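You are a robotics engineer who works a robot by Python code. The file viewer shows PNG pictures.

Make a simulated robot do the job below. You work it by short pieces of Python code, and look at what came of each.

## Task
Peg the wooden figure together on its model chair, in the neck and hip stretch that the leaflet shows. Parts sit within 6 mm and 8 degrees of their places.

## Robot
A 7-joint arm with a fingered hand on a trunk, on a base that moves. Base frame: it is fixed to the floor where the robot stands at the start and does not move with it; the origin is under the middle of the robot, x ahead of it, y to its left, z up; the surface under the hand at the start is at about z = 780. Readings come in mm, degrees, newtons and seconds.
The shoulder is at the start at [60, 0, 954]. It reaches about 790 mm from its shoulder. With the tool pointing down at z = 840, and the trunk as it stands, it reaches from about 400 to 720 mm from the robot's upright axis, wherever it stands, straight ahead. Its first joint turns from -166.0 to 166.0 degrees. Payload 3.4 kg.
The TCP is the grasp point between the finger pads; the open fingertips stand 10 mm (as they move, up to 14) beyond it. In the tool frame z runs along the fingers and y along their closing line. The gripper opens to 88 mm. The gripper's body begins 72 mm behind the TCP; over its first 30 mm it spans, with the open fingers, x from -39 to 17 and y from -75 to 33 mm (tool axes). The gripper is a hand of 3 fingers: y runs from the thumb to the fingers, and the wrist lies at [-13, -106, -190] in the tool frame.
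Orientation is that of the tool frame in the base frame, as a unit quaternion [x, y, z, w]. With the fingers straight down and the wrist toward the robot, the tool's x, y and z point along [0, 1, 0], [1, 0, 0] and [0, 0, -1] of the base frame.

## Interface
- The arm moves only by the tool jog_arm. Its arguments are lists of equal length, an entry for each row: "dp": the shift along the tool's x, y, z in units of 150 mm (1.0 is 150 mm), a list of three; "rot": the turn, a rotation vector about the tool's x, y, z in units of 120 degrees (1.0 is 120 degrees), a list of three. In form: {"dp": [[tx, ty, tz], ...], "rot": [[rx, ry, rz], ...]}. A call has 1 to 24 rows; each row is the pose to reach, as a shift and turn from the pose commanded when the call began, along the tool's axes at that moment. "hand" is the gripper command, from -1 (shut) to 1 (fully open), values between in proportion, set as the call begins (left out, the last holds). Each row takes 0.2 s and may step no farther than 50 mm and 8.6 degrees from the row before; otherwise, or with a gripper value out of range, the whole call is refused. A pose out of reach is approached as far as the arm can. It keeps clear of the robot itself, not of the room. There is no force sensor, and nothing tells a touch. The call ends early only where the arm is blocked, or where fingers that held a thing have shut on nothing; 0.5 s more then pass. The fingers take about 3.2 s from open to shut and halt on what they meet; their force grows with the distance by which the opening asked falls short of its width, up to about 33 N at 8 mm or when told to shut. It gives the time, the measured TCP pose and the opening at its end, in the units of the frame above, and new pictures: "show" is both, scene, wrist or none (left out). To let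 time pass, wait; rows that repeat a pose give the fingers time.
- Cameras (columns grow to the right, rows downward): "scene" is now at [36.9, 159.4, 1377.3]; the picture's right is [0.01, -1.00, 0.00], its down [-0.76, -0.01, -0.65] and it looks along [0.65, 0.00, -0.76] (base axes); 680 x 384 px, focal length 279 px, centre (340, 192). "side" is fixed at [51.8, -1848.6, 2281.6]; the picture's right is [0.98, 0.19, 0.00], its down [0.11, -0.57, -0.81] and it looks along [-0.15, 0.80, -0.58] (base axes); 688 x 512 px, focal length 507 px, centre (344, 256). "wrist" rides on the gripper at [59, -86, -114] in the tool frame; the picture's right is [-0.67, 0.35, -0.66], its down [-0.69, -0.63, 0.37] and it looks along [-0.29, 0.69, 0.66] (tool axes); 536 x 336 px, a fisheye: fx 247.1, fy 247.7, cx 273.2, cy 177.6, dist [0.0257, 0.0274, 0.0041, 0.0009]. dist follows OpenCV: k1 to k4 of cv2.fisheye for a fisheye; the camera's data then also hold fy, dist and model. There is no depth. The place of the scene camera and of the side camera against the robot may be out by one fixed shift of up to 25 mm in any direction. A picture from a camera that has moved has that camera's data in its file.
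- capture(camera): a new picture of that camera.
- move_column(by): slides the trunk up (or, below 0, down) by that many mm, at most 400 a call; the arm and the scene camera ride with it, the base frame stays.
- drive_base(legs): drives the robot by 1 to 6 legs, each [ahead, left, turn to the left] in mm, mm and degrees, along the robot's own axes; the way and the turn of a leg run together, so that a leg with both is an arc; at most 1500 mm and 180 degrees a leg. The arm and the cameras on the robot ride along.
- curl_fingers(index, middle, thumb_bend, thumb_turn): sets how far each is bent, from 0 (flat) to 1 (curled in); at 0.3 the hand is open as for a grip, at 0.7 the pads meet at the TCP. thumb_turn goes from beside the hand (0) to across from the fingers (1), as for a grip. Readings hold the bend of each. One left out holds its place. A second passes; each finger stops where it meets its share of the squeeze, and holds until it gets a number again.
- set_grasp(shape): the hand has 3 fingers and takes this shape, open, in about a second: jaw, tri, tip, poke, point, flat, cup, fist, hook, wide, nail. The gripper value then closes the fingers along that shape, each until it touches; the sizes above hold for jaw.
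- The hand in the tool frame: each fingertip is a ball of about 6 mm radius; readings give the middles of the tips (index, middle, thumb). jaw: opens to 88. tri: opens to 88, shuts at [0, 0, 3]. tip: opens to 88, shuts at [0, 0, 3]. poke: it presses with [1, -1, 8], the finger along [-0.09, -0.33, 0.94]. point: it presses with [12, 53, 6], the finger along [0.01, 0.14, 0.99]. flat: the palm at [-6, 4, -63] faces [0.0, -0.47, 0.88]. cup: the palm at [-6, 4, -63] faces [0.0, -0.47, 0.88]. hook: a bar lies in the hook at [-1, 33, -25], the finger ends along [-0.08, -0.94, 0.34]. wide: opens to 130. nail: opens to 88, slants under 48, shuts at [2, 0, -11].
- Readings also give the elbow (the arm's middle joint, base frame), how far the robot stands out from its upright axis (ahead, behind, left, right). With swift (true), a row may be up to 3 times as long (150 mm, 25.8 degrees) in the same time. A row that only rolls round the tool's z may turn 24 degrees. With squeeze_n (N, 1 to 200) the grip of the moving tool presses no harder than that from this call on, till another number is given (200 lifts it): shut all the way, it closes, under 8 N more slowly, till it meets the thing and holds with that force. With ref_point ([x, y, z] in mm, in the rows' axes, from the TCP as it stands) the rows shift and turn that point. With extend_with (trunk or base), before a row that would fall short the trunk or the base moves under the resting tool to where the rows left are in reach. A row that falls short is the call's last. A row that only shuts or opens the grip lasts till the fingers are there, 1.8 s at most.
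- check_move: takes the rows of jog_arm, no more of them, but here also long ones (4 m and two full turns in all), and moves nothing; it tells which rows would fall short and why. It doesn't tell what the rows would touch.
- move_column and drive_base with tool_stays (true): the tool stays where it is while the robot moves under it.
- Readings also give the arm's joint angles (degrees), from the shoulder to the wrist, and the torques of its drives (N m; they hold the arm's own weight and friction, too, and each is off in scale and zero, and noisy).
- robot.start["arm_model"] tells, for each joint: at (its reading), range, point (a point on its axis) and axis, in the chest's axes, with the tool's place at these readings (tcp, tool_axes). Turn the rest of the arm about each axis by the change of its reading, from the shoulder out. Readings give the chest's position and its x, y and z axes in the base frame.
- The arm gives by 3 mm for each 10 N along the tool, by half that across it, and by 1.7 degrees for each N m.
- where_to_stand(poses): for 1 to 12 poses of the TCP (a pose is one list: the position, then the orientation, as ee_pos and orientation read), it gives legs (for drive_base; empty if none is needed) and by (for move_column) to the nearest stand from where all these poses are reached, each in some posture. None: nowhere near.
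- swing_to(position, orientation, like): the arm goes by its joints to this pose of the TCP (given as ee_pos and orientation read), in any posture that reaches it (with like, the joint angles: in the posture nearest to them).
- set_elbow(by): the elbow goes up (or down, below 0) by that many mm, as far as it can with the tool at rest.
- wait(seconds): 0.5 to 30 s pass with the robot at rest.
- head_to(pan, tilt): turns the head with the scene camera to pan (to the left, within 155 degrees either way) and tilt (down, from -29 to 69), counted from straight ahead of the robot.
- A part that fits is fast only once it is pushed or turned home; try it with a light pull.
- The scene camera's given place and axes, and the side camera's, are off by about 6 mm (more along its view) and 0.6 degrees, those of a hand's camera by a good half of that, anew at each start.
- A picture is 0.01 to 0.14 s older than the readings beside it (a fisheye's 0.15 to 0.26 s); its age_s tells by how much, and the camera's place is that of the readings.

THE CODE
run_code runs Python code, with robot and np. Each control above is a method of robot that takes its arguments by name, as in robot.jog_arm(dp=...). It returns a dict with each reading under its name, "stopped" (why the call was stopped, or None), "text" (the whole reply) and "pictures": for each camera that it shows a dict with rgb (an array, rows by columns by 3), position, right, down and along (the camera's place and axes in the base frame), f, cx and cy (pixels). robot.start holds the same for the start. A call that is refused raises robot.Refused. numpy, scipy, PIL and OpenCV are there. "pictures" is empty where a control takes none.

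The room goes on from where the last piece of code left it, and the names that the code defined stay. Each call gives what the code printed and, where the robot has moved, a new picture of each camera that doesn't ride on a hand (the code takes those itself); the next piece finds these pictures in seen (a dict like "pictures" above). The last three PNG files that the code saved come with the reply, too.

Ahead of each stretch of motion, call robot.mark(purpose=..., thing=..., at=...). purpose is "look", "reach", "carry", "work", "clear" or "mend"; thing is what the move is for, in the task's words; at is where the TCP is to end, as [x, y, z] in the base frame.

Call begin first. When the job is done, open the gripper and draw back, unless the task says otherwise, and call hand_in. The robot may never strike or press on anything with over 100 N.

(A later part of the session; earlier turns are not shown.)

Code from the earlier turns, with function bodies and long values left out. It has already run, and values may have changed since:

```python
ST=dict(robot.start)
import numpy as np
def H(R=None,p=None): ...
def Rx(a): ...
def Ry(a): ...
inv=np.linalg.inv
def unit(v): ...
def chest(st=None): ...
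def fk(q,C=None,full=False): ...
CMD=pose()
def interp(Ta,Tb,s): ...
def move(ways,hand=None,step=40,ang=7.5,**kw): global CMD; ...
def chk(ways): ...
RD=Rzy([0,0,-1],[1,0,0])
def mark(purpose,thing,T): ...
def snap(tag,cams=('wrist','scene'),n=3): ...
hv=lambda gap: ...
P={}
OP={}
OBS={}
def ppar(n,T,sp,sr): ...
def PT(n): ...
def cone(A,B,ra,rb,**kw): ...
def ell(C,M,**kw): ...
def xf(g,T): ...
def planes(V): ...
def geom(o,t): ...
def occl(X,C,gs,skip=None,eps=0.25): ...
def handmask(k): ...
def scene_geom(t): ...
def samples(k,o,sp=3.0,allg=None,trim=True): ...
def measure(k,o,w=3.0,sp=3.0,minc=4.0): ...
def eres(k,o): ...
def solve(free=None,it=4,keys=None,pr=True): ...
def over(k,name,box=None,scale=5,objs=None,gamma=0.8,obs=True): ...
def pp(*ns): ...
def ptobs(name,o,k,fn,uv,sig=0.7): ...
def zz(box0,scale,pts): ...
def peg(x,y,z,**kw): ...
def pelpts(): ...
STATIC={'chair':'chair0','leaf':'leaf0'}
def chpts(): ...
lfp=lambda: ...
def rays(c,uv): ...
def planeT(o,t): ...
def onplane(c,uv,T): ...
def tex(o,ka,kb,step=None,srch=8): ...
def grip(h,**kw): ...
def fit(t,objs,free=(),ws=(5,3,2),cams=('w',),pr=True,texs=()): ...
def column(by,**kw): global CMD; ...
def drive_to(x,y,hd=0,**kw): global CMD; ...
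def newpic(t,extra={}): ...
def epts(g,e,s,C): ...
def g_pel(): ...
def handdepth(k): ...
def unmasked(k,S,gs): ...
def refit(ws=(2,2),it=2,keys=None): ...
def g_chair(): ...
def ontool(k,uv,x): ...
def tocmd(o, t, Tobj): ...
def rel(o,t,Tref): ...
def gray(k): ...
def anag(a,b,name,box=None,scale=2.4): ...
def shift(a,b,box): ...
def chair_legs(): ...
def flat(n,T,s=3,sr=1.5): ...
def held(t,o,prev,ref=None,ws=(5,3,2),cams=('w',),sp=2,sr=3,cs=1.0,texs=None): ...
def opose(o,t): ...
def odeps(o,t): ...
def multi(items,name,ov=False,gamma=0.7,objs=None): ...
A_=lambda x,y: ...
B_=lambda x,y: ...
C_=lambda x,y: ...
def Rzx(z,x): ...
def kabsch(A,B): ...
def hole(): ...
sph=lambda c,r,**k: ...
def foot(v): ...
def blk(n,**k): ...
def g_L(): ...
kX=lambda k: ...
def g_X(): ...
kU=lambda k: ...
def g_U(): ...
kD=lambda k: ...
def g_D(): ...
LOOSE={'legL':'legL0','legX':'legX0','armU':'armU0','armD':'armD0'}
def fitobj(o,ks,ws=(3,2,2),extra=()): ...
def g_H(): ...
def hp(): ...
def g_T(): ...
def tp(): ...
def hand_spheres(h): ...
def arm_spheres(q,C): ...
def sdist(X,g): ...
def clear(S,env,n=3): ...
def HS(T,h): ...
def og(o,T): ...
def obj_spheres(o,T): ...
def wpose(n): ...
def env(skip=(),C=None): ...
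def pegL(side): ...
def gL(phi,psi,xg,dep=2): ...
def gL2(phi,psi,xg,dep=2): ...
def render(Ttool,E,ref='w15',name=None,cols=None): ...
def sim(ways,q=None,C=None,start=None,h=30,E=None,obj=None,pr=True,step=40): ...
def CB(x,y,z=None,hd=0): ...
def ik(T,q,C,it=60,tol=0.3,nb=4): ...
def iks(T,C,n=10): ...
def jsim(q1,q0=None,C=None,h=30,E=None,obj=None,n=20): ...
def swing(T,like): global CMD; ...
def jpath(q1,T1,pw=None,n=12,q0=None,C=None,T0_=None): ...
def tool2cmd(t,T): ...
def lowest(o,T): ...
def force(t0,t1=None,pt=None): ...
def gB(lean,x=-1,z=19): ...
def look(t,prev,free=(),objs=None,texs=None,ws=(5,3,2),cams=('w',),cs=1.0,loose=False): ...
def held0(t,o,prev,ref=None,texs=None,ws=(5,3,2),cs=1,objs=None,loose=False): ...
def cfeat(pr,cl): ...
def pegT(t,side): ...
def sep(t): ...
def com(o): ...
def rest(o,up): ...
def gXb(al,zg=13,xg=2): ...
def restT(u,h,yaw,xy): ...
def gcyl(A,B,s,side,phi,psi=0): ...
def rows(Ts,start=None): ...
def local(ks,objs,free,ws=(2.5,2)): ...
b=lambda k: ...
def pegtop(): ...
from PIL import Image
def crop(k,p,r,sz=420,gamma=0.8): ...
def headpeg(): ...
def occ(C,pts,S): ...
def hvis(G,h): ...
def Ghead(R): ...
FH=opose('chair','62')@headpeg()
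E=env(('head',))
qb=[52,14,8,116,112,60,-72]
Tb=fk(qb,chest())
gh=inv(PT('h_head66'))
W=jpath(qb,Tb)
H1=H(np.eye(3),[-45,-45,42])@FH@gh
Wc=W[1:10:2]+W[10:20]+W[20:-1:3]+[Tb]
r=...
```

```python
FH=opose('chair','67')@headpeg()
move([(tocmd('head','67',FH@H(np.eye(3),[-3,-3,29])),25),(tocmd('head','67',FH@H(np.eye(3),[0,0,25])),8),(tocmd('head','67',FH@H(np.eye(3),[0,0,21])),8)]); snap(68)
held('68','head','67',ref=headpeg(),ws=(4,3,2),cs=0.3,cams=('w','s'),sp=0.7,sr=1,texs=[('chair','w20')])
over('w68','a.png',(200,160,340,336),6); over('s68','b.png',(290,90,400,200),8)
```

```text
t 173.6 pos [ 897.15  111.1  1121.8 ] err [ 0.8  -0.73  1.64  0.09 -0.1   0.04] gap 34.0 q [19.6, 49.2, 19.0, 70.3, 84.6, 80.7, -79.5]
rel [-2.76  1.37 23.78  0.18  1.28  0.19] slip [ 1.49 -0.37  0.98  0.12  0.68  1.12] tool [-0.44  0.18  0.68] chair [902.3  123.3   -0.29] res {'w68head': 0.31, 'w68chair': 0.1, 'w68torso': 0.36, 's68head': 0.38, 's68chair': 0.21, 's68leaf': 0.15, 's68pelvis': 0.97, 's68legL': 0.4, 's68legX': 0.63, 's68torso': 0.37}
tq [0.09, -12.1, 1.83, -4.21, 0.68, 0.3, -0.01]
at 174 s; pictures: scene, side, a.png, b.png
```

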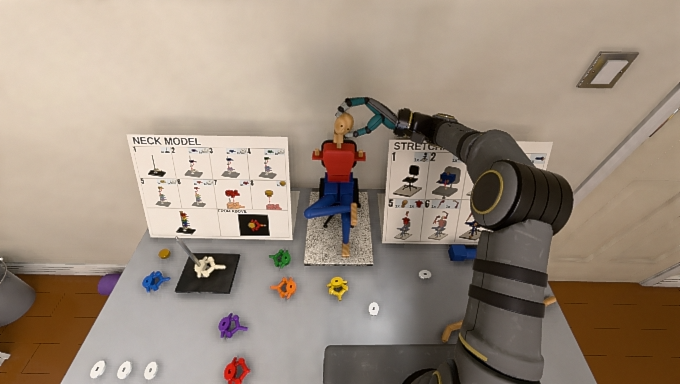

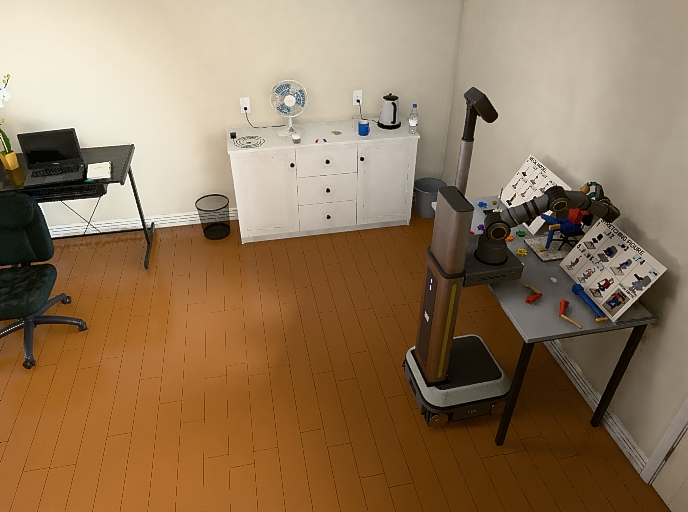

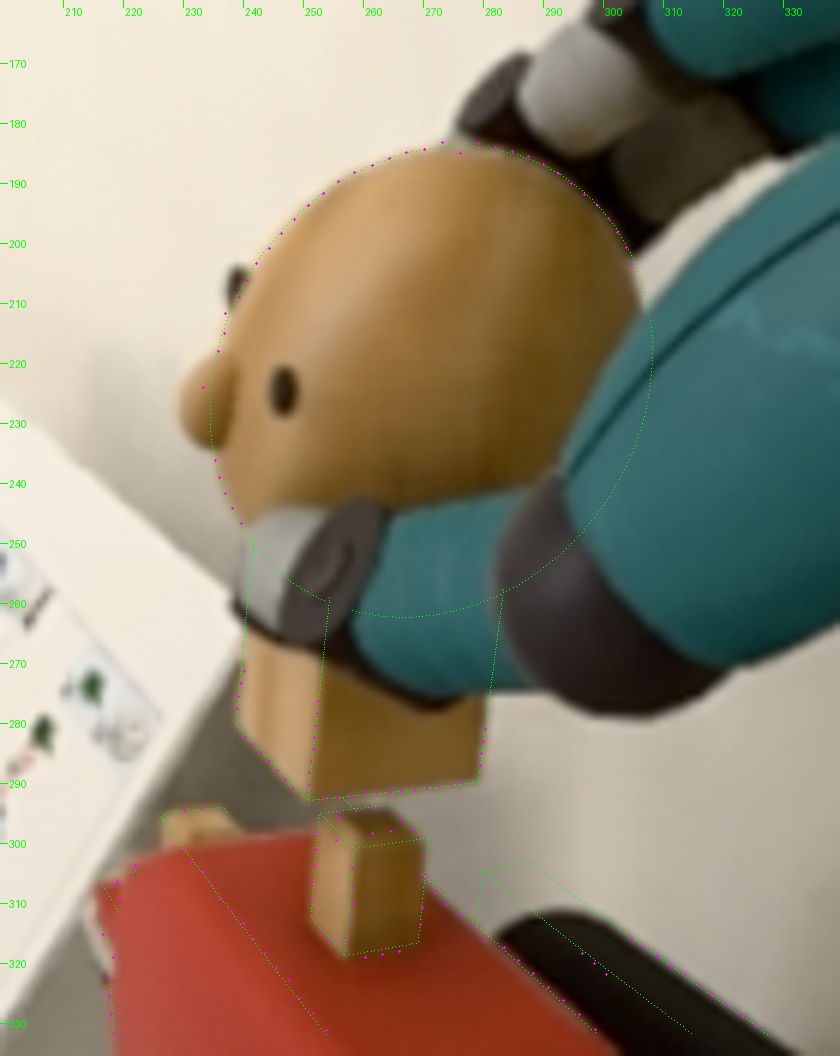

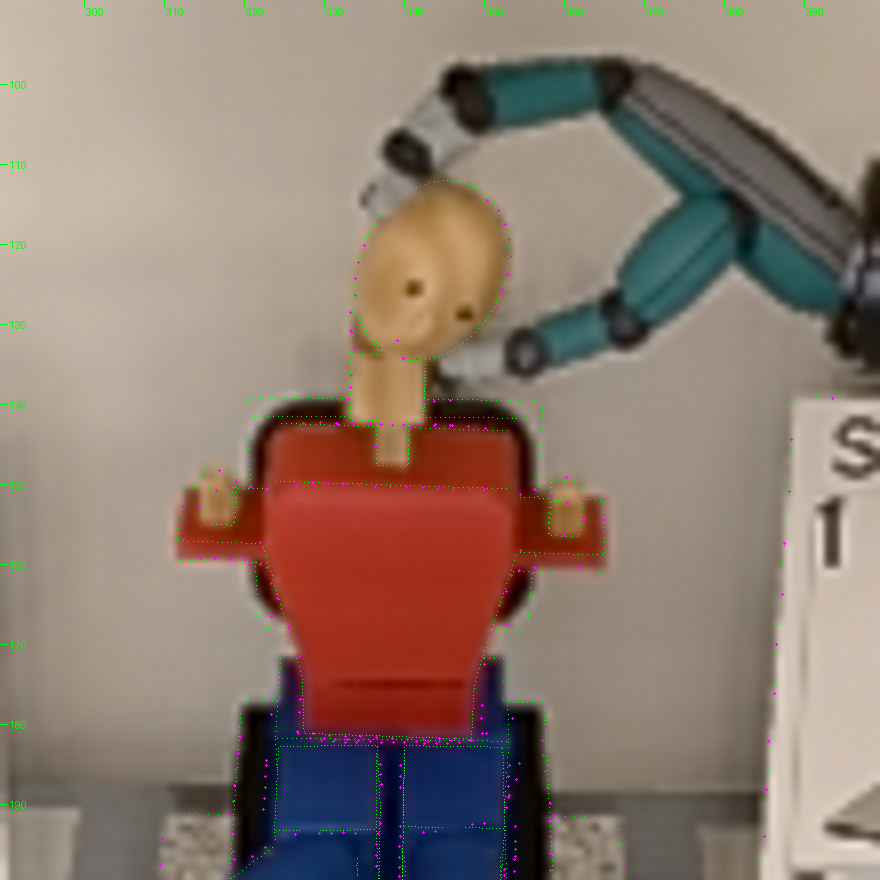

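```python
FH=opose('chair','68')@headpeg()
move([(tocmd('head','68',FH@H(np.eye(3),[0,0,22.5])),8),(tocmd('head','68',FH@H(np.eye(3),[0,0,19])),8)]); snap(69)
held('69','head','68',ref=headpeg(),ws=(4,3,2),cs=0.3,cams=('w','s'),sp=0.7,sr=1,texs=[('chair','w20')])
over('w69','a.png',(200,160,340,336),6); over('s69','b.png',(290,90,400,200),8)
```

```text
t 174.5 pos [ 898.92  109.66 1115.6 ] err [ 1.03 -0.94  0.28  0.32  0.27  0.21] gap 34.0 q [19.7, 50.0, 19.0, 69.9, 84.5, 81.0, -80.8]
rel [-0.48  0.13 18.59  0.2   0.2  -0.26] slip [-0.   -0.21 -0.33 -0.27 -0.41  0.12] tool [-0.59  0.6   0.92] chair [902.45 123.18  -0.3 ] res {'w69head': 0.3, 'w69chair': 0.19, 'w69torso': 0.35, 's69head': 0.34, 's69chair': 0.19, 's69leaf': 0.16, 's69pelvis': 0.96, 's69legL': 0.46, 's69legX': 0.6, 's69torso': 0.36}
tq [0.65, -12.45, 2.05, -4.02, 0.63, 0.34, -0.03]
at 175 s; pictures: scene, side, a.png, b.png
```

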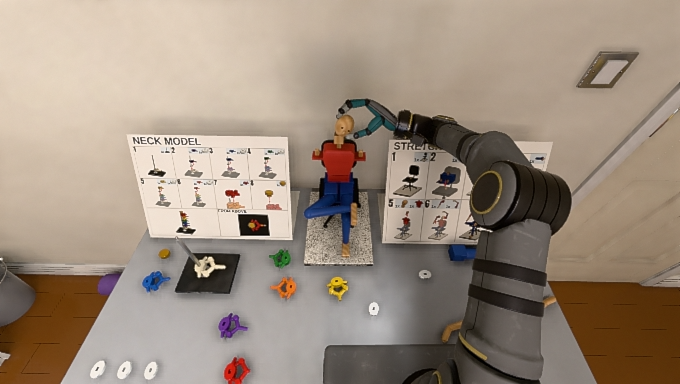

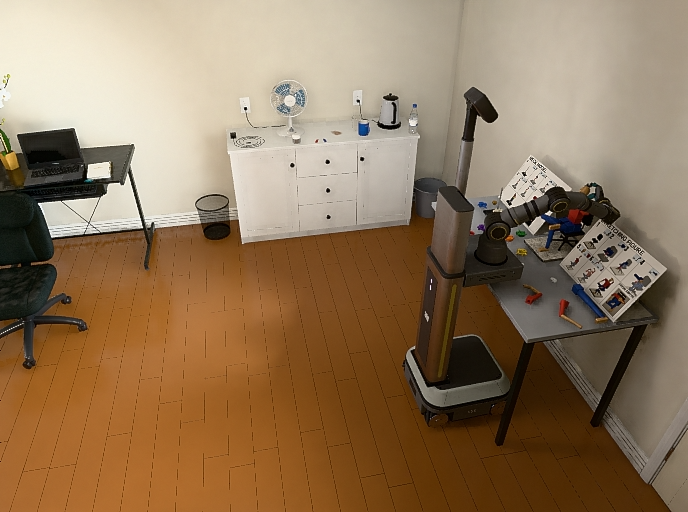

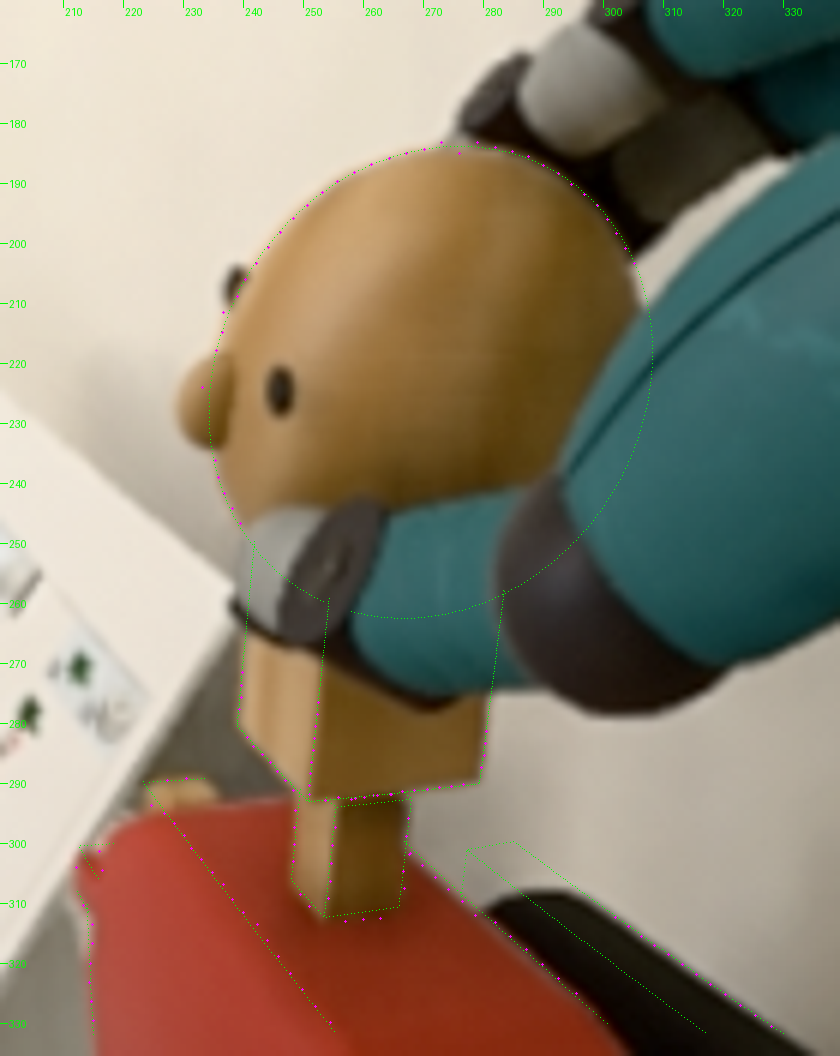

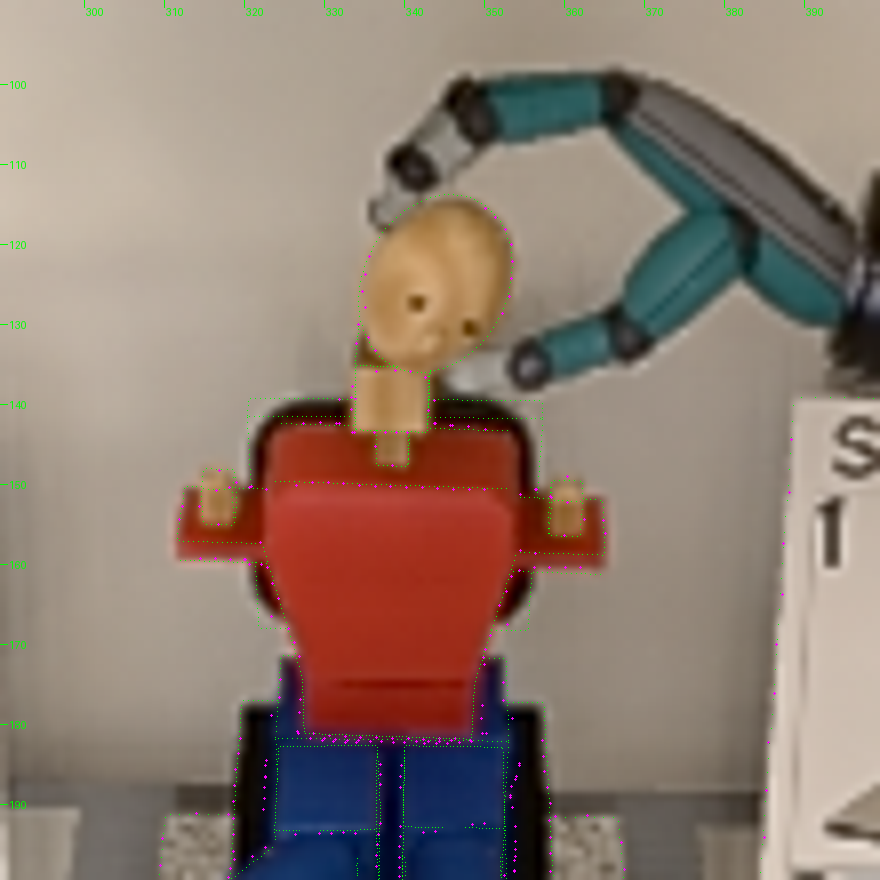

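```python
FH=opose('chair','69')@headpeg()
move([(tocmd('head','69',FH@H(np.eye(3),[0,0,17.5])),8),(tocmd('head','69',FH@H(np.eye(3),[0,0,12.5])),2.5)]); snap(70)
held('70','head','69',ref=headpeg(),ws=(4,3,2),cs=0.3,cams=('w','s'),sp=1,sr=1.5,texs=[('chair','w20')]); print(force('69'))
over('w70','a.png',(200,160,340,336),6)
```

```text
t 175.7 pos [ 897.59  110.36 1111.3 ] err [-0.61 -0.28  2.04  0.1  -0.21  0.14] gap 34.2 q [19.5, 50.7, 18.8, 69.5, 84.1, 80.9, -81.6]
rel [-0.32 -0.04 12.76  0.1   0.79  0.5 ] slip [ 1.   -0.35  0.64  0.22  1.25  0.59] tool [ 0.15 -0.16  0.04] chair [902.39 123.27  -0.28] res {'w70head': 0.24, 'w70chair': 0.11, 'w70torso': 0.33, 's70head': 0.37, 's70chair': 0.19, 's70leaf': 0.15, 's70pelvis': 0.95, 's70legL': 0.39, 's70legX': 0.64, 's70torso': 0.35}
tq [0.15, -12.68, 2.02, -4.18, 0.67, 0.19, -0.03]
[-0.79 -0.78  0.05]
at 176 s; pictures: scene, side, a.png
```

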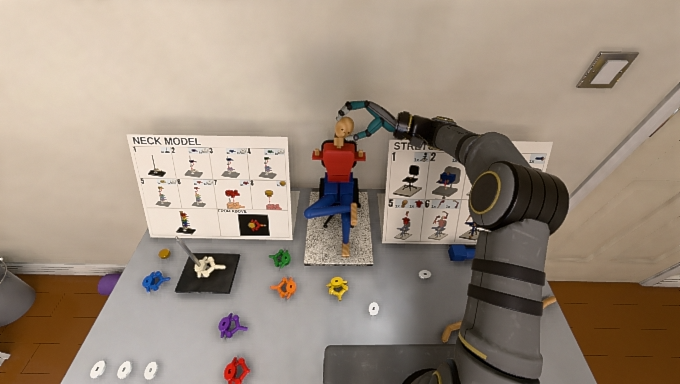

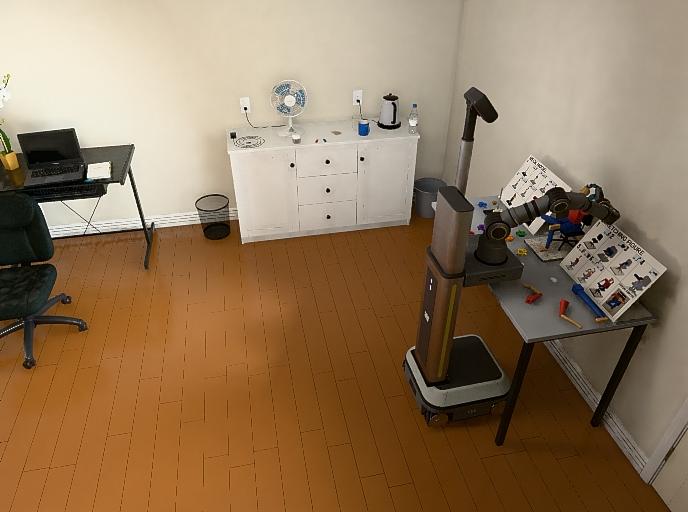

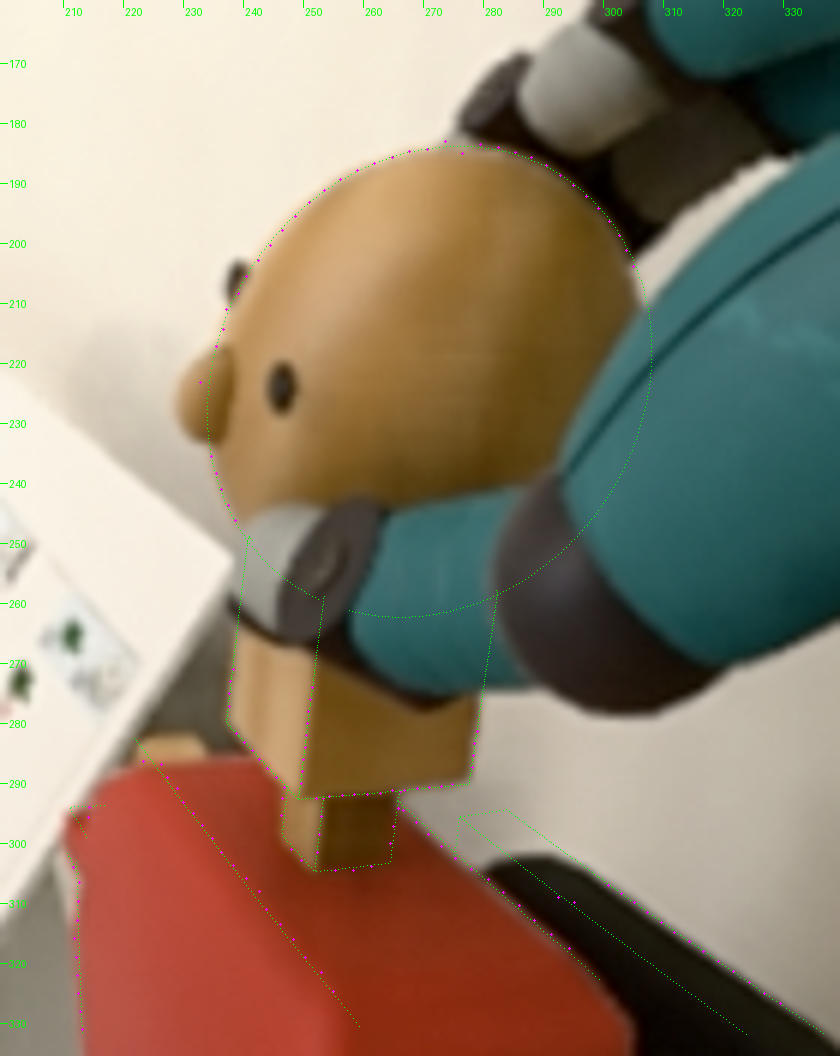

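```python
T0c=CMD.copy(); ax=FH[:3,2]
move([(H(np.eye(3),-ax*11+[0.2,0,0])@T0c,4),(H(np.eye(3),-ax*15.5+[0.2,0,0])@T0c,2.3)]); snap(71)
held('71','head','70',ref=headpeg(),ws=(4,3,2),cs=0.3,cams=('w','s'),sp=1,sr=1.5,texs=[('chair','w20')]); print(force('69'))
over('w71','a.png',(180,160,340,336),6)
```

```text
t 177.3 pos [ 897.88  110.78 1097.1 ] err [-0.35  0.03  3.34  0.24 -0.18  0.  ] gap 33.7 q [19.5, 52.2, 18.8, 69.6, 84.0, 81.0, -83.3]
rel [-0.23  0.27  0.56  0.28 -0.03  0.89] slip [ 0.33  1.04 -1.02  0.15  0.   -0.84] tool [-0.62 -0.12 -0.29] chair [902.53 123.28  -0.27] res {'w71head': 0.39, 'w71chair': 0.12, 'w71torso': 0.32, 's71head': 0.36, 's71chair': 0.16, 's71leaf': 0.2, 's71pelvis': 0.79, 's71legL': 0.38, 's71legX': 0.55, 's71torso': 0.49}
tq [0.12, -10.6, 0.76, -2.98, -0.24, -0.27, -0.12]
[-0.53 -0.57  4.71]
at 177 s; pictures: scene, side, a.png
```

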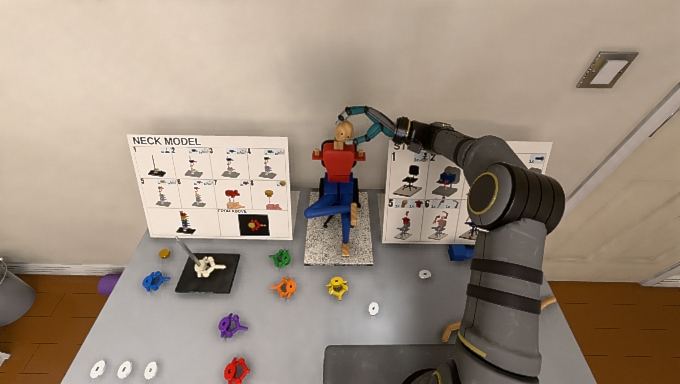

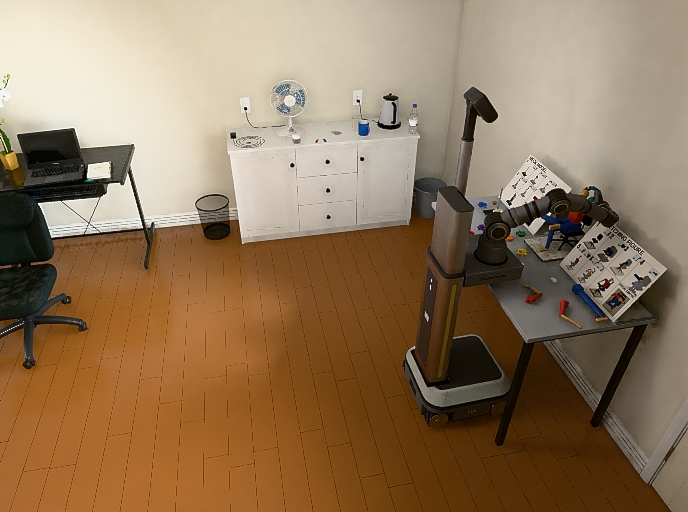

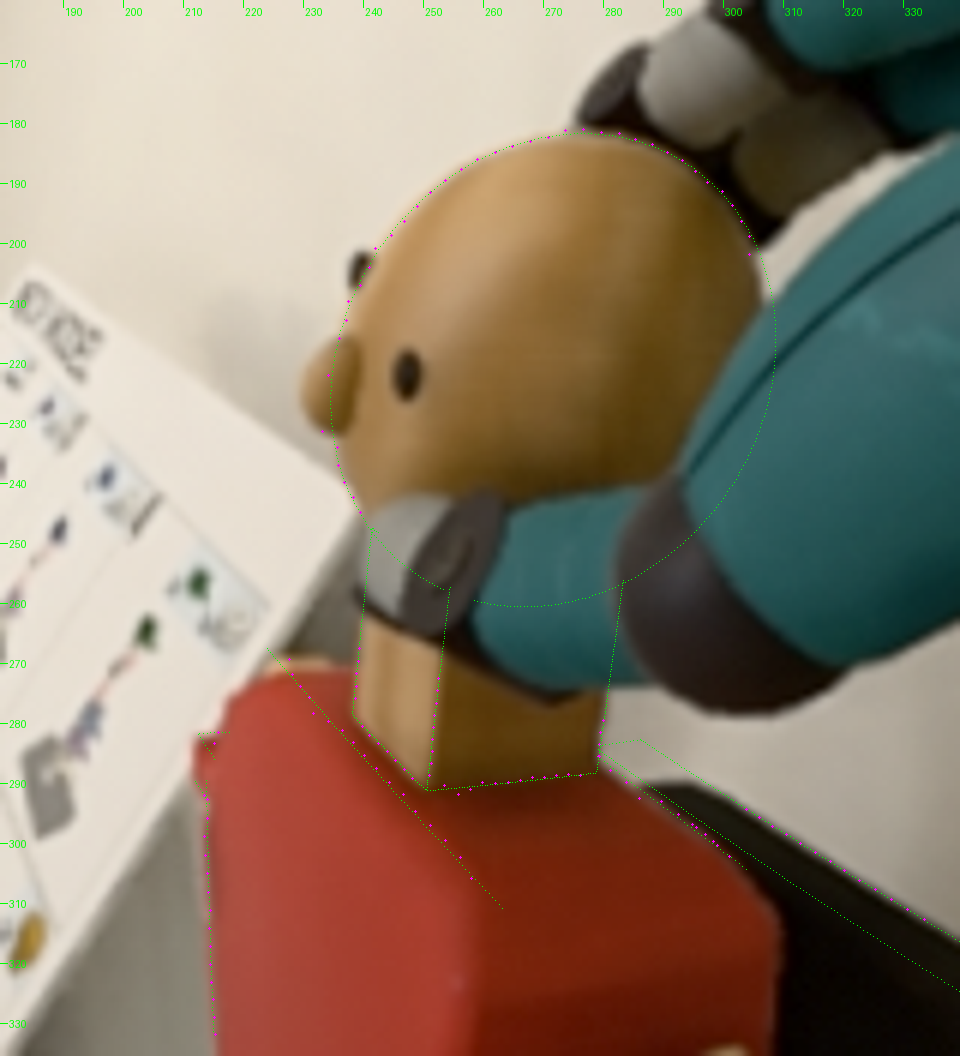

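```python
ppar('m_head',inv(opose('chair','71'))@opose('head','71'),0.7,1.0); STATIC['head']='m_head'; LOOSE.pop('head')
def shpeg(s): return PT('m_torso')@H(np.eye(3),[0,s*P['tor'][13],P['tor'][11]])
FU=opose('chair','71')@shpeg(-1); FD=opose('chair','71')@shpeg(1)
gU=og('armU',np.eye(4)); gD=og('armD',np.eye(4))
for g in gU+gD:
    if g['t']!='box': print(g['t'],g['V'].round(1).tolist(),g.get('r'))
Up=PT('armU0'); Dp=PT('armD0'); print(Up.round(2),Dp.round(2))
A0=np.array([0,P['Ug'][0],25.35]); A1=np.array(P['Ug'][1:4]); axu=unit(A1-A0)
EU=env(('armU',)); ED=env(('armD',))
def GU(z,phi,tl):
    c=A0+axu*(z-25.35)/axu[2]; R=Rzx(unit(np.array([1,0,0])-axu*axu[0]),-axu)@Rx(phi)@Ry(tl); return H(R,c-R@[-1,-1,3.])
for z in (44,50,56):
  for phi in (-10,0,10):
    for tl in (-20,0,20):
        G=GU(z,phi,tl); print(z,phi,tl,G[:3,2].round(2),'pick',clear(HS(Up@G,21),EU,1),'blk',clear(HS(G,15),{'b':[gU[0]]},1)[0][0],'fin',clear(HS(FU@G,20),EU,2))
```

```text
cone [[0.0, -4.2, 25.0], [-2.3, -21.5, 86.9]] (np.float64(10.38165671021555), np.float64(8.660578726339464))
ell [[-2.3, -21.5, 86.9]] None
cone [[-2.3, -21.5, 86.9], [-5.9, 29.8, 109.7]] (np.float64(7.851182680457432), np.float64(4.849647093719619))
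cone [[-5.9, 29.8, 109.7], [-6.1, 59.9, 102.4]] (np.float64(4.412307494619549), np.float64(4.412307494619549))
ell [[-6.1, 59.9, 102.4]] None
cone [[-4.4, 21.8, 13.3], [-30.1, 35.8, -45.0]] (np.float64(10.38165671021555), np.float64(8.660578726339464))
ell [[-30.1, 35.8, -45.0]] None
cone [[-30.1, 35.8, -45.0], [-60.0, 32.6, -47.6]] (np.float64(7.851182680457432), np.float64(4.849647093719619))
cone [[-60.0, 32.6, -47.6], [-121.3, 15.9, -56.9]] (np.float64(4.412307494619549), np.float64(4.412307494619549))
ell [[-121.3, 15.9, -56.9]] None
ell [[-4.4, 21.8, 13.3]] None
cone [[-4.4, 10.0, 13.3], [-4.4, 21.8, 13.3]] (np.float64(10.38165671021555), np.float64(10.38165671021555))
[[  -0.09   -0.63    0.77  486.64]
 [  -0.09    0.78    0.62 -232.37]
 [  -0.99   -0.01   -0.13  797.67]
 [   0.      0.      0.      1.  ]] [[  -0.37   -0.74    0.55  621.66]
 [   0.9    -0.15    0.41 -288.78]
 [  -0.22    0.65    0.73  792.18]
 [   0.      0.      0.      1.  ]]
44 -10 -20 [0.91 0.06 0.41] pick [(3.4, 'table', 28)] blk 8.5 fin [(7.7, 'torso', 3), (8.8, 'head', 17)]
44 -10 0 [0.98 0.16 0.08] pick [(3.7, 'table', 28)] blk 10.5 fin [(6.3, 'head', 17), (11.5, 'torso', 2)]
44 -10 20 [ 0.94  0.24 -0.25] pick [(4.0, 'table', 28)] blk 10.6 fin [(3.7, 'head', 17), (13.8, 'torso', 0)]
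44 0 -20 [ 0.93 -0.1   0.36] pick [(3.9, 'table', 0)] blk 9.4 fin [(3.8, 'head', 17), (6.0, 'torso', 5)]
44 0 0 [ 1.   -0.01  0.03] pick [(4.8, 'table', 14)] blk 10.5 fin [(1.7, 'head', 19), (11.4, 'torso', 2)]
44 0 20 [ 0.95  0.08 -0.3 ] pick [(2.1, 'table', 14)] blk 10.6 fin [(-0.9, 'head', 19), (13.9, 'torso', 0)]
44 10 -20 [ 0.91 -0.26  0.32] pick [(0.1, 'table', 0)] blk 8.0 fin [(-1.3, 'head', 19), (4.2, 'torso', 6)]
44 10 0 [ 0.98 -0.18 -0.01] pick [(1.0, 'table', 14)] blk 10.4 fin [(-4.4, 'head', 20), (11.8, 'torso', 2)]
44 10 20 [ 0.94 -0.07 -0.34] pick [(-1.6, 'table', 14)] blk 10.4 fin [(-6.8, 'head', 20), (14.0, 'torso', 0)]
50 -10 -20 [0.91 0.06 0.41] pick [(2.8, 'table', 28)] blk 13.0 fin [(7.8, 'head', 17), (13.7, 'torso', 5)]
50 -10 0 [0.98 0.16 0.08] pick [(3.2, 'table', 28)] blk 16.5 fin [(6.0, 'head', 17), (18.2, 'torso', 2)]
50 -10 20 [ 0.94  0.24 -0.25] pick [(3.5, 'table', 28)] blk 16.6 fin [(3.8, 'head', 17), (20.4, 'torso', 0)]
50 0 -20 [ 0.93 -0.1   0.36] pick [(3.4, 'table', 0)] blk 14.1 fin [(2.7, 'head', 17), (12.3, 'torso', 5)]
50 0 0 [ 1.   -0.01  0.03] pick [(4.3, 'table', 14)] blk 16.5 fin [(1.4, 'head', 17), (17.8, 'torso', 2)]
50 0 20 [ 0.95  0.08 -0.3 ] pick [(1.6, 'table', 14)] blk 16.5 fin [(-0.3, 'head', 19), (20.4, 'torso', 0)]
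50 10 -20 [ 0.91 -0.26  0.32] pick [(-0.4, 'table', 0)] blk 13.1 fin [(-2.9, 'head', 19), (10.4, 'torso', 7)]
50 10 0 [ 0.98 -0.18 -0.01] pick [(0.5, 'table', 14)] blk 16.3 fin [(-4.6, 'head', 20), (17.9, 'torso', 3)]
50 10 20 [ 0.94 -0.07 -0.34] pick [(-2.1, 'table', 14)] blk 16.4 fin [(-5.5, 'head', 20), (20.5, 'torso', 0)]
56 -10 -20 [0.91 0.06 0.41] pick [(2.3, 'table', 28)] blk 18.0 fin [(6.6, 'head', 3), (19.8, 'torso', 5)]
56 -10 0 [0.98 0.16 0.08] pick [(2.7, 'table', 28)] blk 22.5 fin [(6.5, 'head', 17), (24.9, 'torso', 2)]
56 -10 20 [ 0.94  0.24 -0.25] pick [(3.0, 'table', 28)] blk 22.7 fin [(4.8, 'head', 17), (26.9, 'torso', 0)]
56 0 -20 [ 0.93 -0.1   0.36] pick [(2.8, 'table', 0)] blk 19.0 fin [(2.5, 'head', 17), (18.4, 'torso', 6)]
56 0 0 [ 1.   -0.01  0.03] pick [(3.7, 'table', 14)] blk 22.6 fin [(1.9, 'head', 17), (24.3, 'torso', 2)]
56 0 20 [ 0.95  0.08 -0.3 ] pick [(1.1, 'table', 14)] blk 22.6 fin [(1.3, 'head', 19), (26.9, 'torso', 0)]
56 10 -20 [ 0.91 -0.26  0.32] pick [(-0.9, 'table', 0)] blk 18.3 fin [(-3.4, 'head', 19), (13.8, 'torso', 7)]
56 10 0 [ 0.98 -0.18 -0.01] pick [(-0.0, 'table', 14)] blk 22.3 fin [(-3.6, 'head', 20), (22.4, 'torso', 6)]
56 10 20 [ 0.94 -0.07 -0.34] pick [(-2.7, 'table', 14)] blk 22.5 fin [(-3.6, 'head', 6), (27.1, 'torso', 0)]
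at 177 s; pictures: none, as the robot has not moved
```

```python
Gu=GU(47,-10,-8)
print([clear(HS(FU@H(np.eye(3),[0,0,z])@Gu,16),EU,1) for z in (0,8,16,24)],[clear(obj_spheres('armU',FU@H(np.eye(3),[0,0,z])),{'head':EU['head']},1) for z in (0,10)])
def GD(tl,z=15,y=1.5,phi=0):
    R=Rx(-tl)@RD@Rx(phi); return H(R,np.array([0,y,z])-R@[-1,-1,3.])
for tl in (-10,10,25,42,55):
    G=GD(tl); print(tl,G[:3,2].round(2),'pickz',(Dp@G)[:3,2].round(2),clear(HS(Dp@G,25),ED,1),'self',clear(HS(G,19),{'b':gD[2:]},1),'fin',clear(HS(FD@G,19),ED,2),clear(HS(FD@G,24),ED,3))
for C in (chest(),CB(200,-40)):
    print('U',[a.astype(int).tolist() for a in iks(Up@Gu,C,8)],'|',[a.astype(int).tolist() for a in iks(FU@Gu,C,8)])
    print('D',[a.astype(int).tolist() for a in iks(Dp@GD(20),C,8)],'|',[a.astype(int).tolist() for a in iks(FD@GD(20),C,8)])
ims=[]
for o,F,G in (('armU',FU,Gu),('armD',FD,GD(0)),('armD',FD,GD(20)),('armD',FD,GD(42))):
    E2=env(('armU','armD')); Hov=F@H(np.eye(3),[0,0,20]); E2[o]=og(o,Hov); ims.append(render(Hov@G,E2,'w69')[100:,60:420])
Image.fromarray(np.vstack([np.hstack(ims[:2]),np.hstack(ims[2:])])).resize((1440,944)).save('a.png')
```

```text
[[(9.0, 'head', 17)], [(6.8, 'head', 17)], [(3.8, 'head', 3)], [(1.1, 'head', 3)]] [[(4.0, 'head', 85)], [(13.8, 'head', 86)]]
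-10 [ 0.    0.17 -0.98] pickz [-0.67 -0.43 -0.6 ] [(3.1, 'leaf', 64)] self [(-1.2, 'b', 28)] fin [(2.7, 'head', 42), (4.1, 'torso', 14)] [(2.7, 'head', 42), (5.6, 'torso', 14), (19.4, 'chair', 15)]
10 [ 0.   -0.17 -0.98] pickz [-0.42 -0.38 -0.83] [(7.7, 'table', 14)] self [(-1.3, 'b', 28)] fin [(4.7, 'torso', 14), (24.6, 'chair', 16)] [(6.9, 'torso', 14), (21.3, 'chair', 15), (32.8, 'head', 42)]
25 [ 0.   -0.42 -0.91] pickz [-0.19 -0.31 -0.93] [(9.5, 'table', 14)] self [(-1.2, 'b', 28)] fin [(5.8, 'torso', 14), (25.2, 'chair', 2)] [(8.0, 'torso', 14), (21.9, 'chair', 0), (35.1, 'head', 14)]
42 [ 0.   -0.67 -0.74] pickz [ 0.09 -0.2  -0.98] [(11.8, 'table', 0)] self [(-1.2, 'b', 28)] fin [(6.6, 'torso', 28), (24.0, 'chair', 2)] [(9.6, 'torso', 14), (20.8, 'chair', 1), (32.5, 'leaf2', 11)]
55 [ 0.   -0.82 -0.57] pickz [ 0.29 -0.11 -0.95] [(10.5, 'table', 0)] self [(-1.1, 'b', 28)] fin [(5.9, 'torso', 0), (19.4, 'leaf2', 12)] [(9.2, 'torso', 0), (19.2, 'leaf2', 12), (19.8, 'chair', 1)]
U [[-65, -84, -113, 114, -53, 87, -125], [36, 47, -20, 114, -153, -70, -10], [77, 47, 23, 114, -5, 65, -163], [94, 56, 42, 114, 158, -68, 31]] | [[4, 35, 0, 119, -43, -90, -66], [-60, 82, -74, 119, -164, 105, 171], [-112, -82, -106, 119, 102, 38, 83]]
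D [[38, 51, 0, 90, -3, 70, -139], [13, 57, -32, 90, -156, -73, 23], [59, 55, 28, 90, 155, -73, 56]] | [[-33, 41, 0, 61, 140, -61, -137], [-33, 41, 0, 61, -40, 61, 43], [-63, 55, -61, 61, -164, -57, -162]]
U [[-91, -84, -114, 93, -43, 84, -124], [54, 55, 15, 93, 9, 73, -160], [78, 68, 47, 93, 159, -76, 42], [32, 54, -13, 93, -150, -79, 5]] | [[2, 52, 0, 85, -43, -77, -55], [-43, 87, -76, 85, -164, 89, 170]]
D [[30, 72, 0, 50, 1, 90, -133], [18, 75, -28, 50, -154, -92, 37], [43, 75, 29, 50, 155, -92, 57]] | []
at 177 s; pictures: a.png
```

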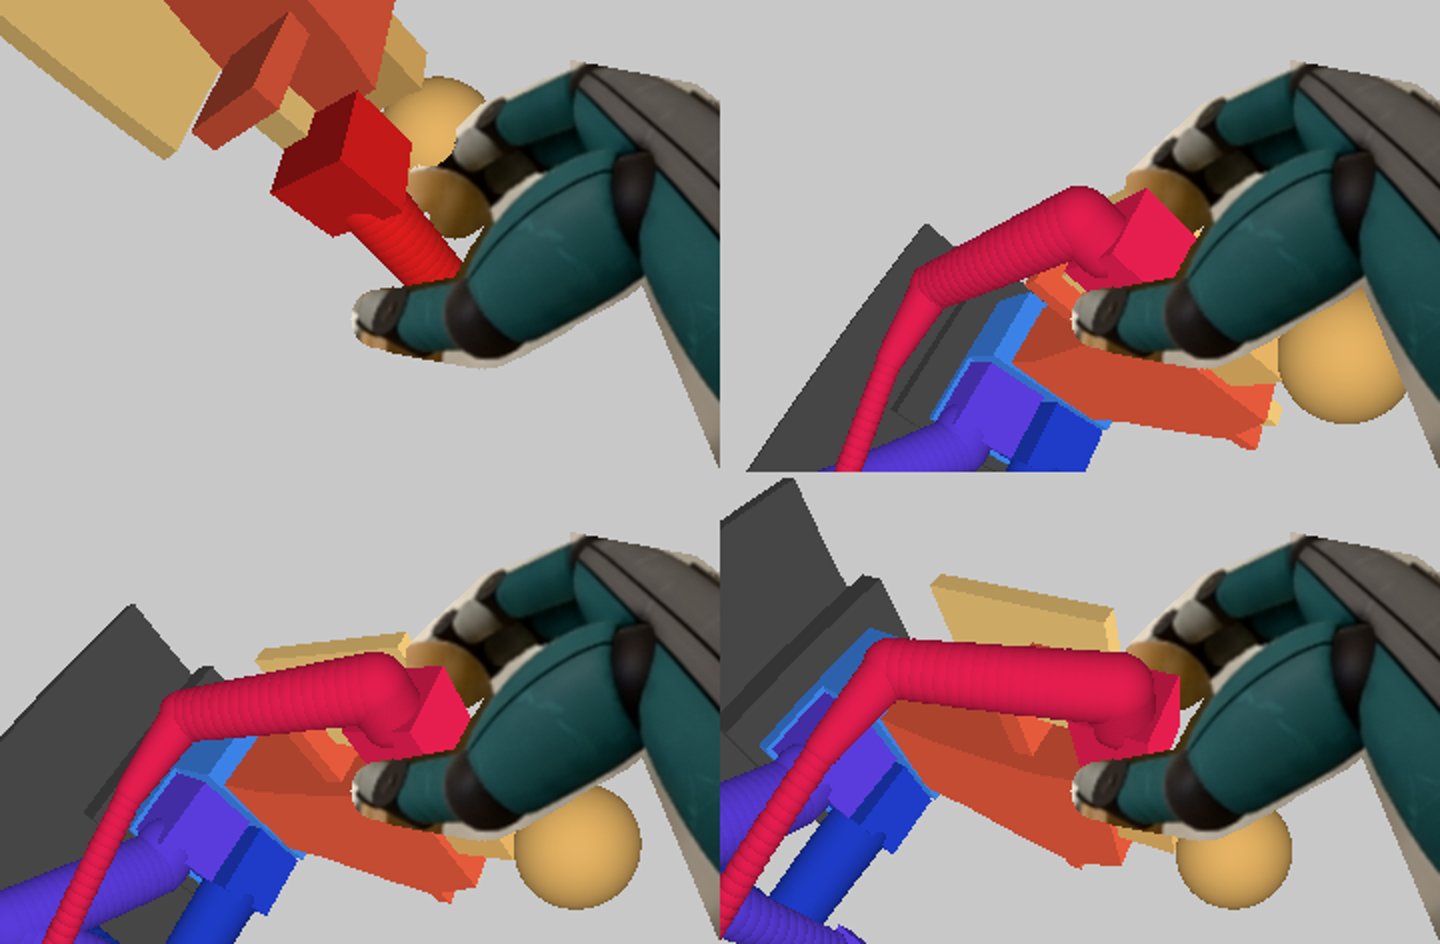

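```python
Eh={k:EU[k] for k in ('head','torso','leaf','wall','chair')}; Et={'table':EU['table']}
out=[]
for z in (39,42,45,48):
  for phi in (-18,-14,-10):
    for tl in (-30,-20,-10,0,10):
        G=GU(z,phi,tl); a=clear(HS(Up@G,20),Et,1)[0]; b=min(clear(HS(FU@H(np.eye(3),[0,0,dz])@G,15.5),Eh,1)[0] for dz in (0,10,20)); c=clear(HS(FU@G,20),Eh,1)[0]
        out.append((min(b[0],c[0]+2),z,phi,tl,a,b,c,clear(HS(G,15),{'b':[gU[0]]},1)[0][0]))
for o in sorted(out,reverse=True)[:24]: print(o)
```

```text
(7.8, 48, -18, 10, (1.1, 'table', 28), (7.8, 'head', 3), (8.8, 'head', 17), 14.5)
(7.8, 45, -18, 10, (1.3, 'table', 28), (7.8, 'head', 3), (8.9, 'head', 17), 11.5)
(7.5, 42, -18, 10, (1.6, 'table', 28), (7.5, 'head', 17), (9.2, 'head', 17), 8.5)
(7.4, 42, -18, 0, (1.4, 'table', 28), (7.4, 'head', 3), (10.0, 'torso', 1), 7.9)
(7.0, 45, -18, 0, (1.2, 'table', 28), (7.0, 'head', 3), (10.5, 'head', 17), 10.9)
(6.9, 48, -18, 0, (0.9, 'table', 28), (6.9, 'head', 3), (10.2, 'head', 16), 13.9)
(6.7, 39, -18, 10, (1.8, 'table', 28), (6.7, 'head', 17), (7.7, 'torso', 1), 5.5)
(6.6, 42, -18, -10, (1.3, 'table', 28), (6.6, 'head', 3), (8.2, 'torso', 2), 6.9)
(6.4, 39, -18, 0, (1.7, 'table', 28), (6.4, 'torso', 2), (6.6, 'torso', 1), 5.0)
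(6.1, 45, -18, -10, (1.0, 'table', 28), (6.1, 'head', 3), (11.6, 'head', 16), 9.8)
(5.9, 48, -18, -10, (0.7, 'table', 28), (5.9, 'head', 3), (11.3, 'head', 16), 12.6)
(5.8, 48, -14, 10, (2.4, 'table', 28), (5.8, 'head', 3), (6.8, 'head', 17), 14.5)
(5.8, 45, -14, 10, (2.6, 'table', 28), (5.8, 'head', 3), (6.9, 'head', 17), 11.5)
(5.8, 42, -14, 10, (2.9, 'table', 28), (5.8, 'head', 17), (7.2, 'head', 17), 8.6)
(5.7, 39, -14, 0, (3.0, 'table', 28), (5.7, 'head', 17), (6.3, 'torso', 2), 5.3)
(5.5, 42, -14, 0, (2.7, 'table', 28), (5.5, 'head', 3), (8.7, 'head', 17), 8.2)
(5.4, 42, -18, -20, (1.1, 'table', 28), (5.4, 'torso', 3), (6.5, 'torso', 3), 5.8)
(5.1, 45, -14, 0, (2.4, 'table', 28), (5.1, 'head', 3), (8.3, 'head', 17), 11.2)
(5.1, 45, -18, -20, (0.8, 'table', 28), (5.1, 'head', 3), (9.6, 'torso', 3), 8.4)
(5.0, 48, -14, 0, (2.2, 'table', 28), (5.0, 'head', 3), (8.1, 'head', 17), 14.2)
(4.9, 39, -14, 10, (3.1, 'table', 28), (4.9, 'head', 17), (7.4, 'torso', 1), 5.6)
(4.8, 42, -14, -10, (2.5, 'table', 28), (4.8, 'head', 3), (7.9, 'torso', 2), 7.2)
(4.7, 48, -18, -20, (0.6, 'table', 28), (4.7, 'head', 3), (12.3, 'head', 16), 11.1)
(4.6, 39, -18, -10, (1.5, 'table', 28), (4.6, 'torso', 3), (4.9, 'torso', 2), 4.0)
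at 177 s; pictures: none, as the robot has not moved
```

```python
Gd=GD(16); TD=Dp@Gd; PD=TD@H(np.eye(3),[0,0,-50])
R1=H(np.eye(3),[0,0,2.5])@CMD@H(np.eye(3),[0,0,-42])
R2=H(np.eye(3),[-50,-35,5])@R1
qd,e=ik(PD,[38,45,0,90,-3,70,-139],chest(),nb=10); q2,e=ik(R2,ST['joint angles'],chest(),nb=0); print(q2.round(),qd.round())
E=env(); tr=jsim(qd,q2,h=32,E=E)
M=interp(R2,PD,0.5); M[:3,3]=[730,-130,1010]
sim([(R1,14),R2,M,PD],h=33,E=E); r=chk([R1,R2,M,PD,TD])
```

```text
[ 29.  43.  17.  80.  82.  90. -84.] [  34.   47.    0.   89.   -3.   78. -133.]
[[856.0, 38.0, 1118.0], [828.0, 6.0, 1033.0], [789.0, -46.0, 959.0], [743.0, -112.0, 902.0], [693.0, -187.0, 866.0], [645.0, -264.0, 851.0]]
    [((34.9, 20, 28), ('hand', 'armD')), ((40.2, 1, 14), ('hand', 'head')), ((43.8, 4, 14), ('hand', 'torso')), ((50.7, 20, 14), ('hand', 'table')), ((50.8, 16, 14), ('hand', 'straight')), ((57.5, 6, 41), ('hand', 'leaf'))]
rows 18 err 0.1 jump 10.1 q [  33.   47.   -1.   89.   -2.   78. -134.] lo [  12.   42.   -1.   64.   -2.   78. -134.] hi [ 37.  52.  19.  89.  94. 110. -78.]
    [((1.3, 0, 0), ('hand', 'head')), ((21.8, 0, 28), ('hand', 'torso')), ((23.0, 0, 64), ('hand', 'leaf')), ((25.3, 0, 0), ('arm', 'leaf')), ((31.1, 3, 41), ('hand', 'wall')), ((35.3, 17, 28), ('hand', 'armD'))]
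every row is in reach
fingertips at the last pose, as now bent (base frame): [[667.0, 10.0, 802.0], [678.0, 19.0, 796.0], [705.0, -19.0, 812.0]]
at 177 s; pictures: scene, side
```

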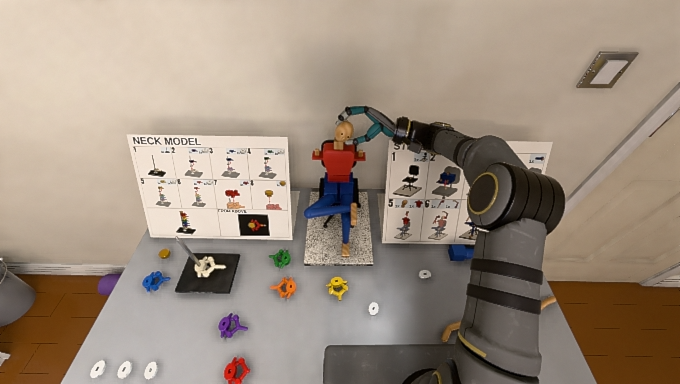

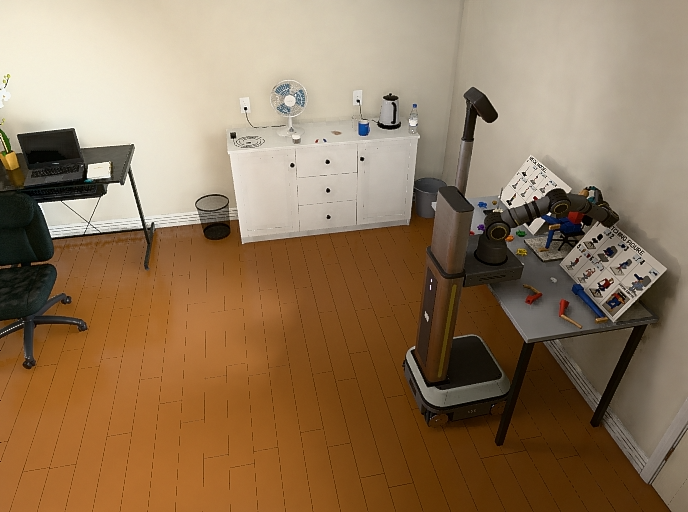

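```python
mark('clear','head',R1)
grip(hv(59))
R1=H(np.eye(3),[0,0,3.5])@CMD@H(np.eye(3),[0,0,-42])
move([(H(np.eye(3),[0,0,3])@CMD@H(np.eye(3),[0,0,-10]),12),(R1,17)]); snap(72)
look('72','71',free=['m_head'],cams=('w','s'),cs=0.3,texs=[('chair','w20')]); rr=rel('head','72',opose('chair','72')@headpeg()); print(rr)
over('w72','a.png',(140,140,400,336),4)
if np.abs(rr).max()<4:
    mark('reach','hanging arm',TD)
    move([R2,M,PD],hand=hv(40)); snap(73); newpic('73',LOOSE)
    fit('73',['armU','armD'],[],cams=('w',),pr=False); print(P['tool73'],{o:np.median(np.abs(eres('w73',o))).round(2) for o in ('armU','armD') if ('w73',o) in OBS})
    over('w73','b.png',(0,0,536,336),2)
```

```text
t 178.7 stopped None gap 58.5 tips [[5.1, 34.8, 3.6], [-9.0, 35.2, 3.0], [-0.3, -35.6, 2.2]] err [ 1.68 -0.32  1.14  0.01 -0.12 -0.19]
t 179.9 pos [ 906.11   72.96 1115.6 ] err [ 0.32 -0.2   1.2   0.01 -0.12 -0.19] gap 58.5 q [21.9, 53.5, 17.8, 63.1, 82.2, 84.8, -77.8]
tool [-0.87  0.28 -0.31  0.01  0.03 -0.  ] chair [902.71 123.21  -0.25] res {'w72chair': 0.19, 'w72torso': 0.37, 'w72head': 0.33, 's72chair': 0.18, 's72leaf': 0.16, 's72pelvis': 0.93, 's72legL': 0.47, 's72legX': 0.58, 's72torso': 0.47, 's72head': 0.49}
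m_head [ -0.55   0.57 148.88   1.32   0.46  -1.56] +- [0.24 0.33 0.25 0.38 0.25 0.44]
[ 0.18 -0.08  0.29  1.12 -0.1   0.39]
t 183.3 pos [ 644.5  -264.84  851.3 ] err [-0.4  -1.23  0.54  0.36  0.2   0.16] gap 38.8 q [29.0, 47.6, -6.2, 88.1, 1.2, 78.1, -136.5]
[-0.2   2.21  1.59  0.02  0.07 -0.26] {'armU': np.float64(0.54), 'armD': np.float64(0.52)}
at 183 s; pictures: scene, side, a.png, b.png
```

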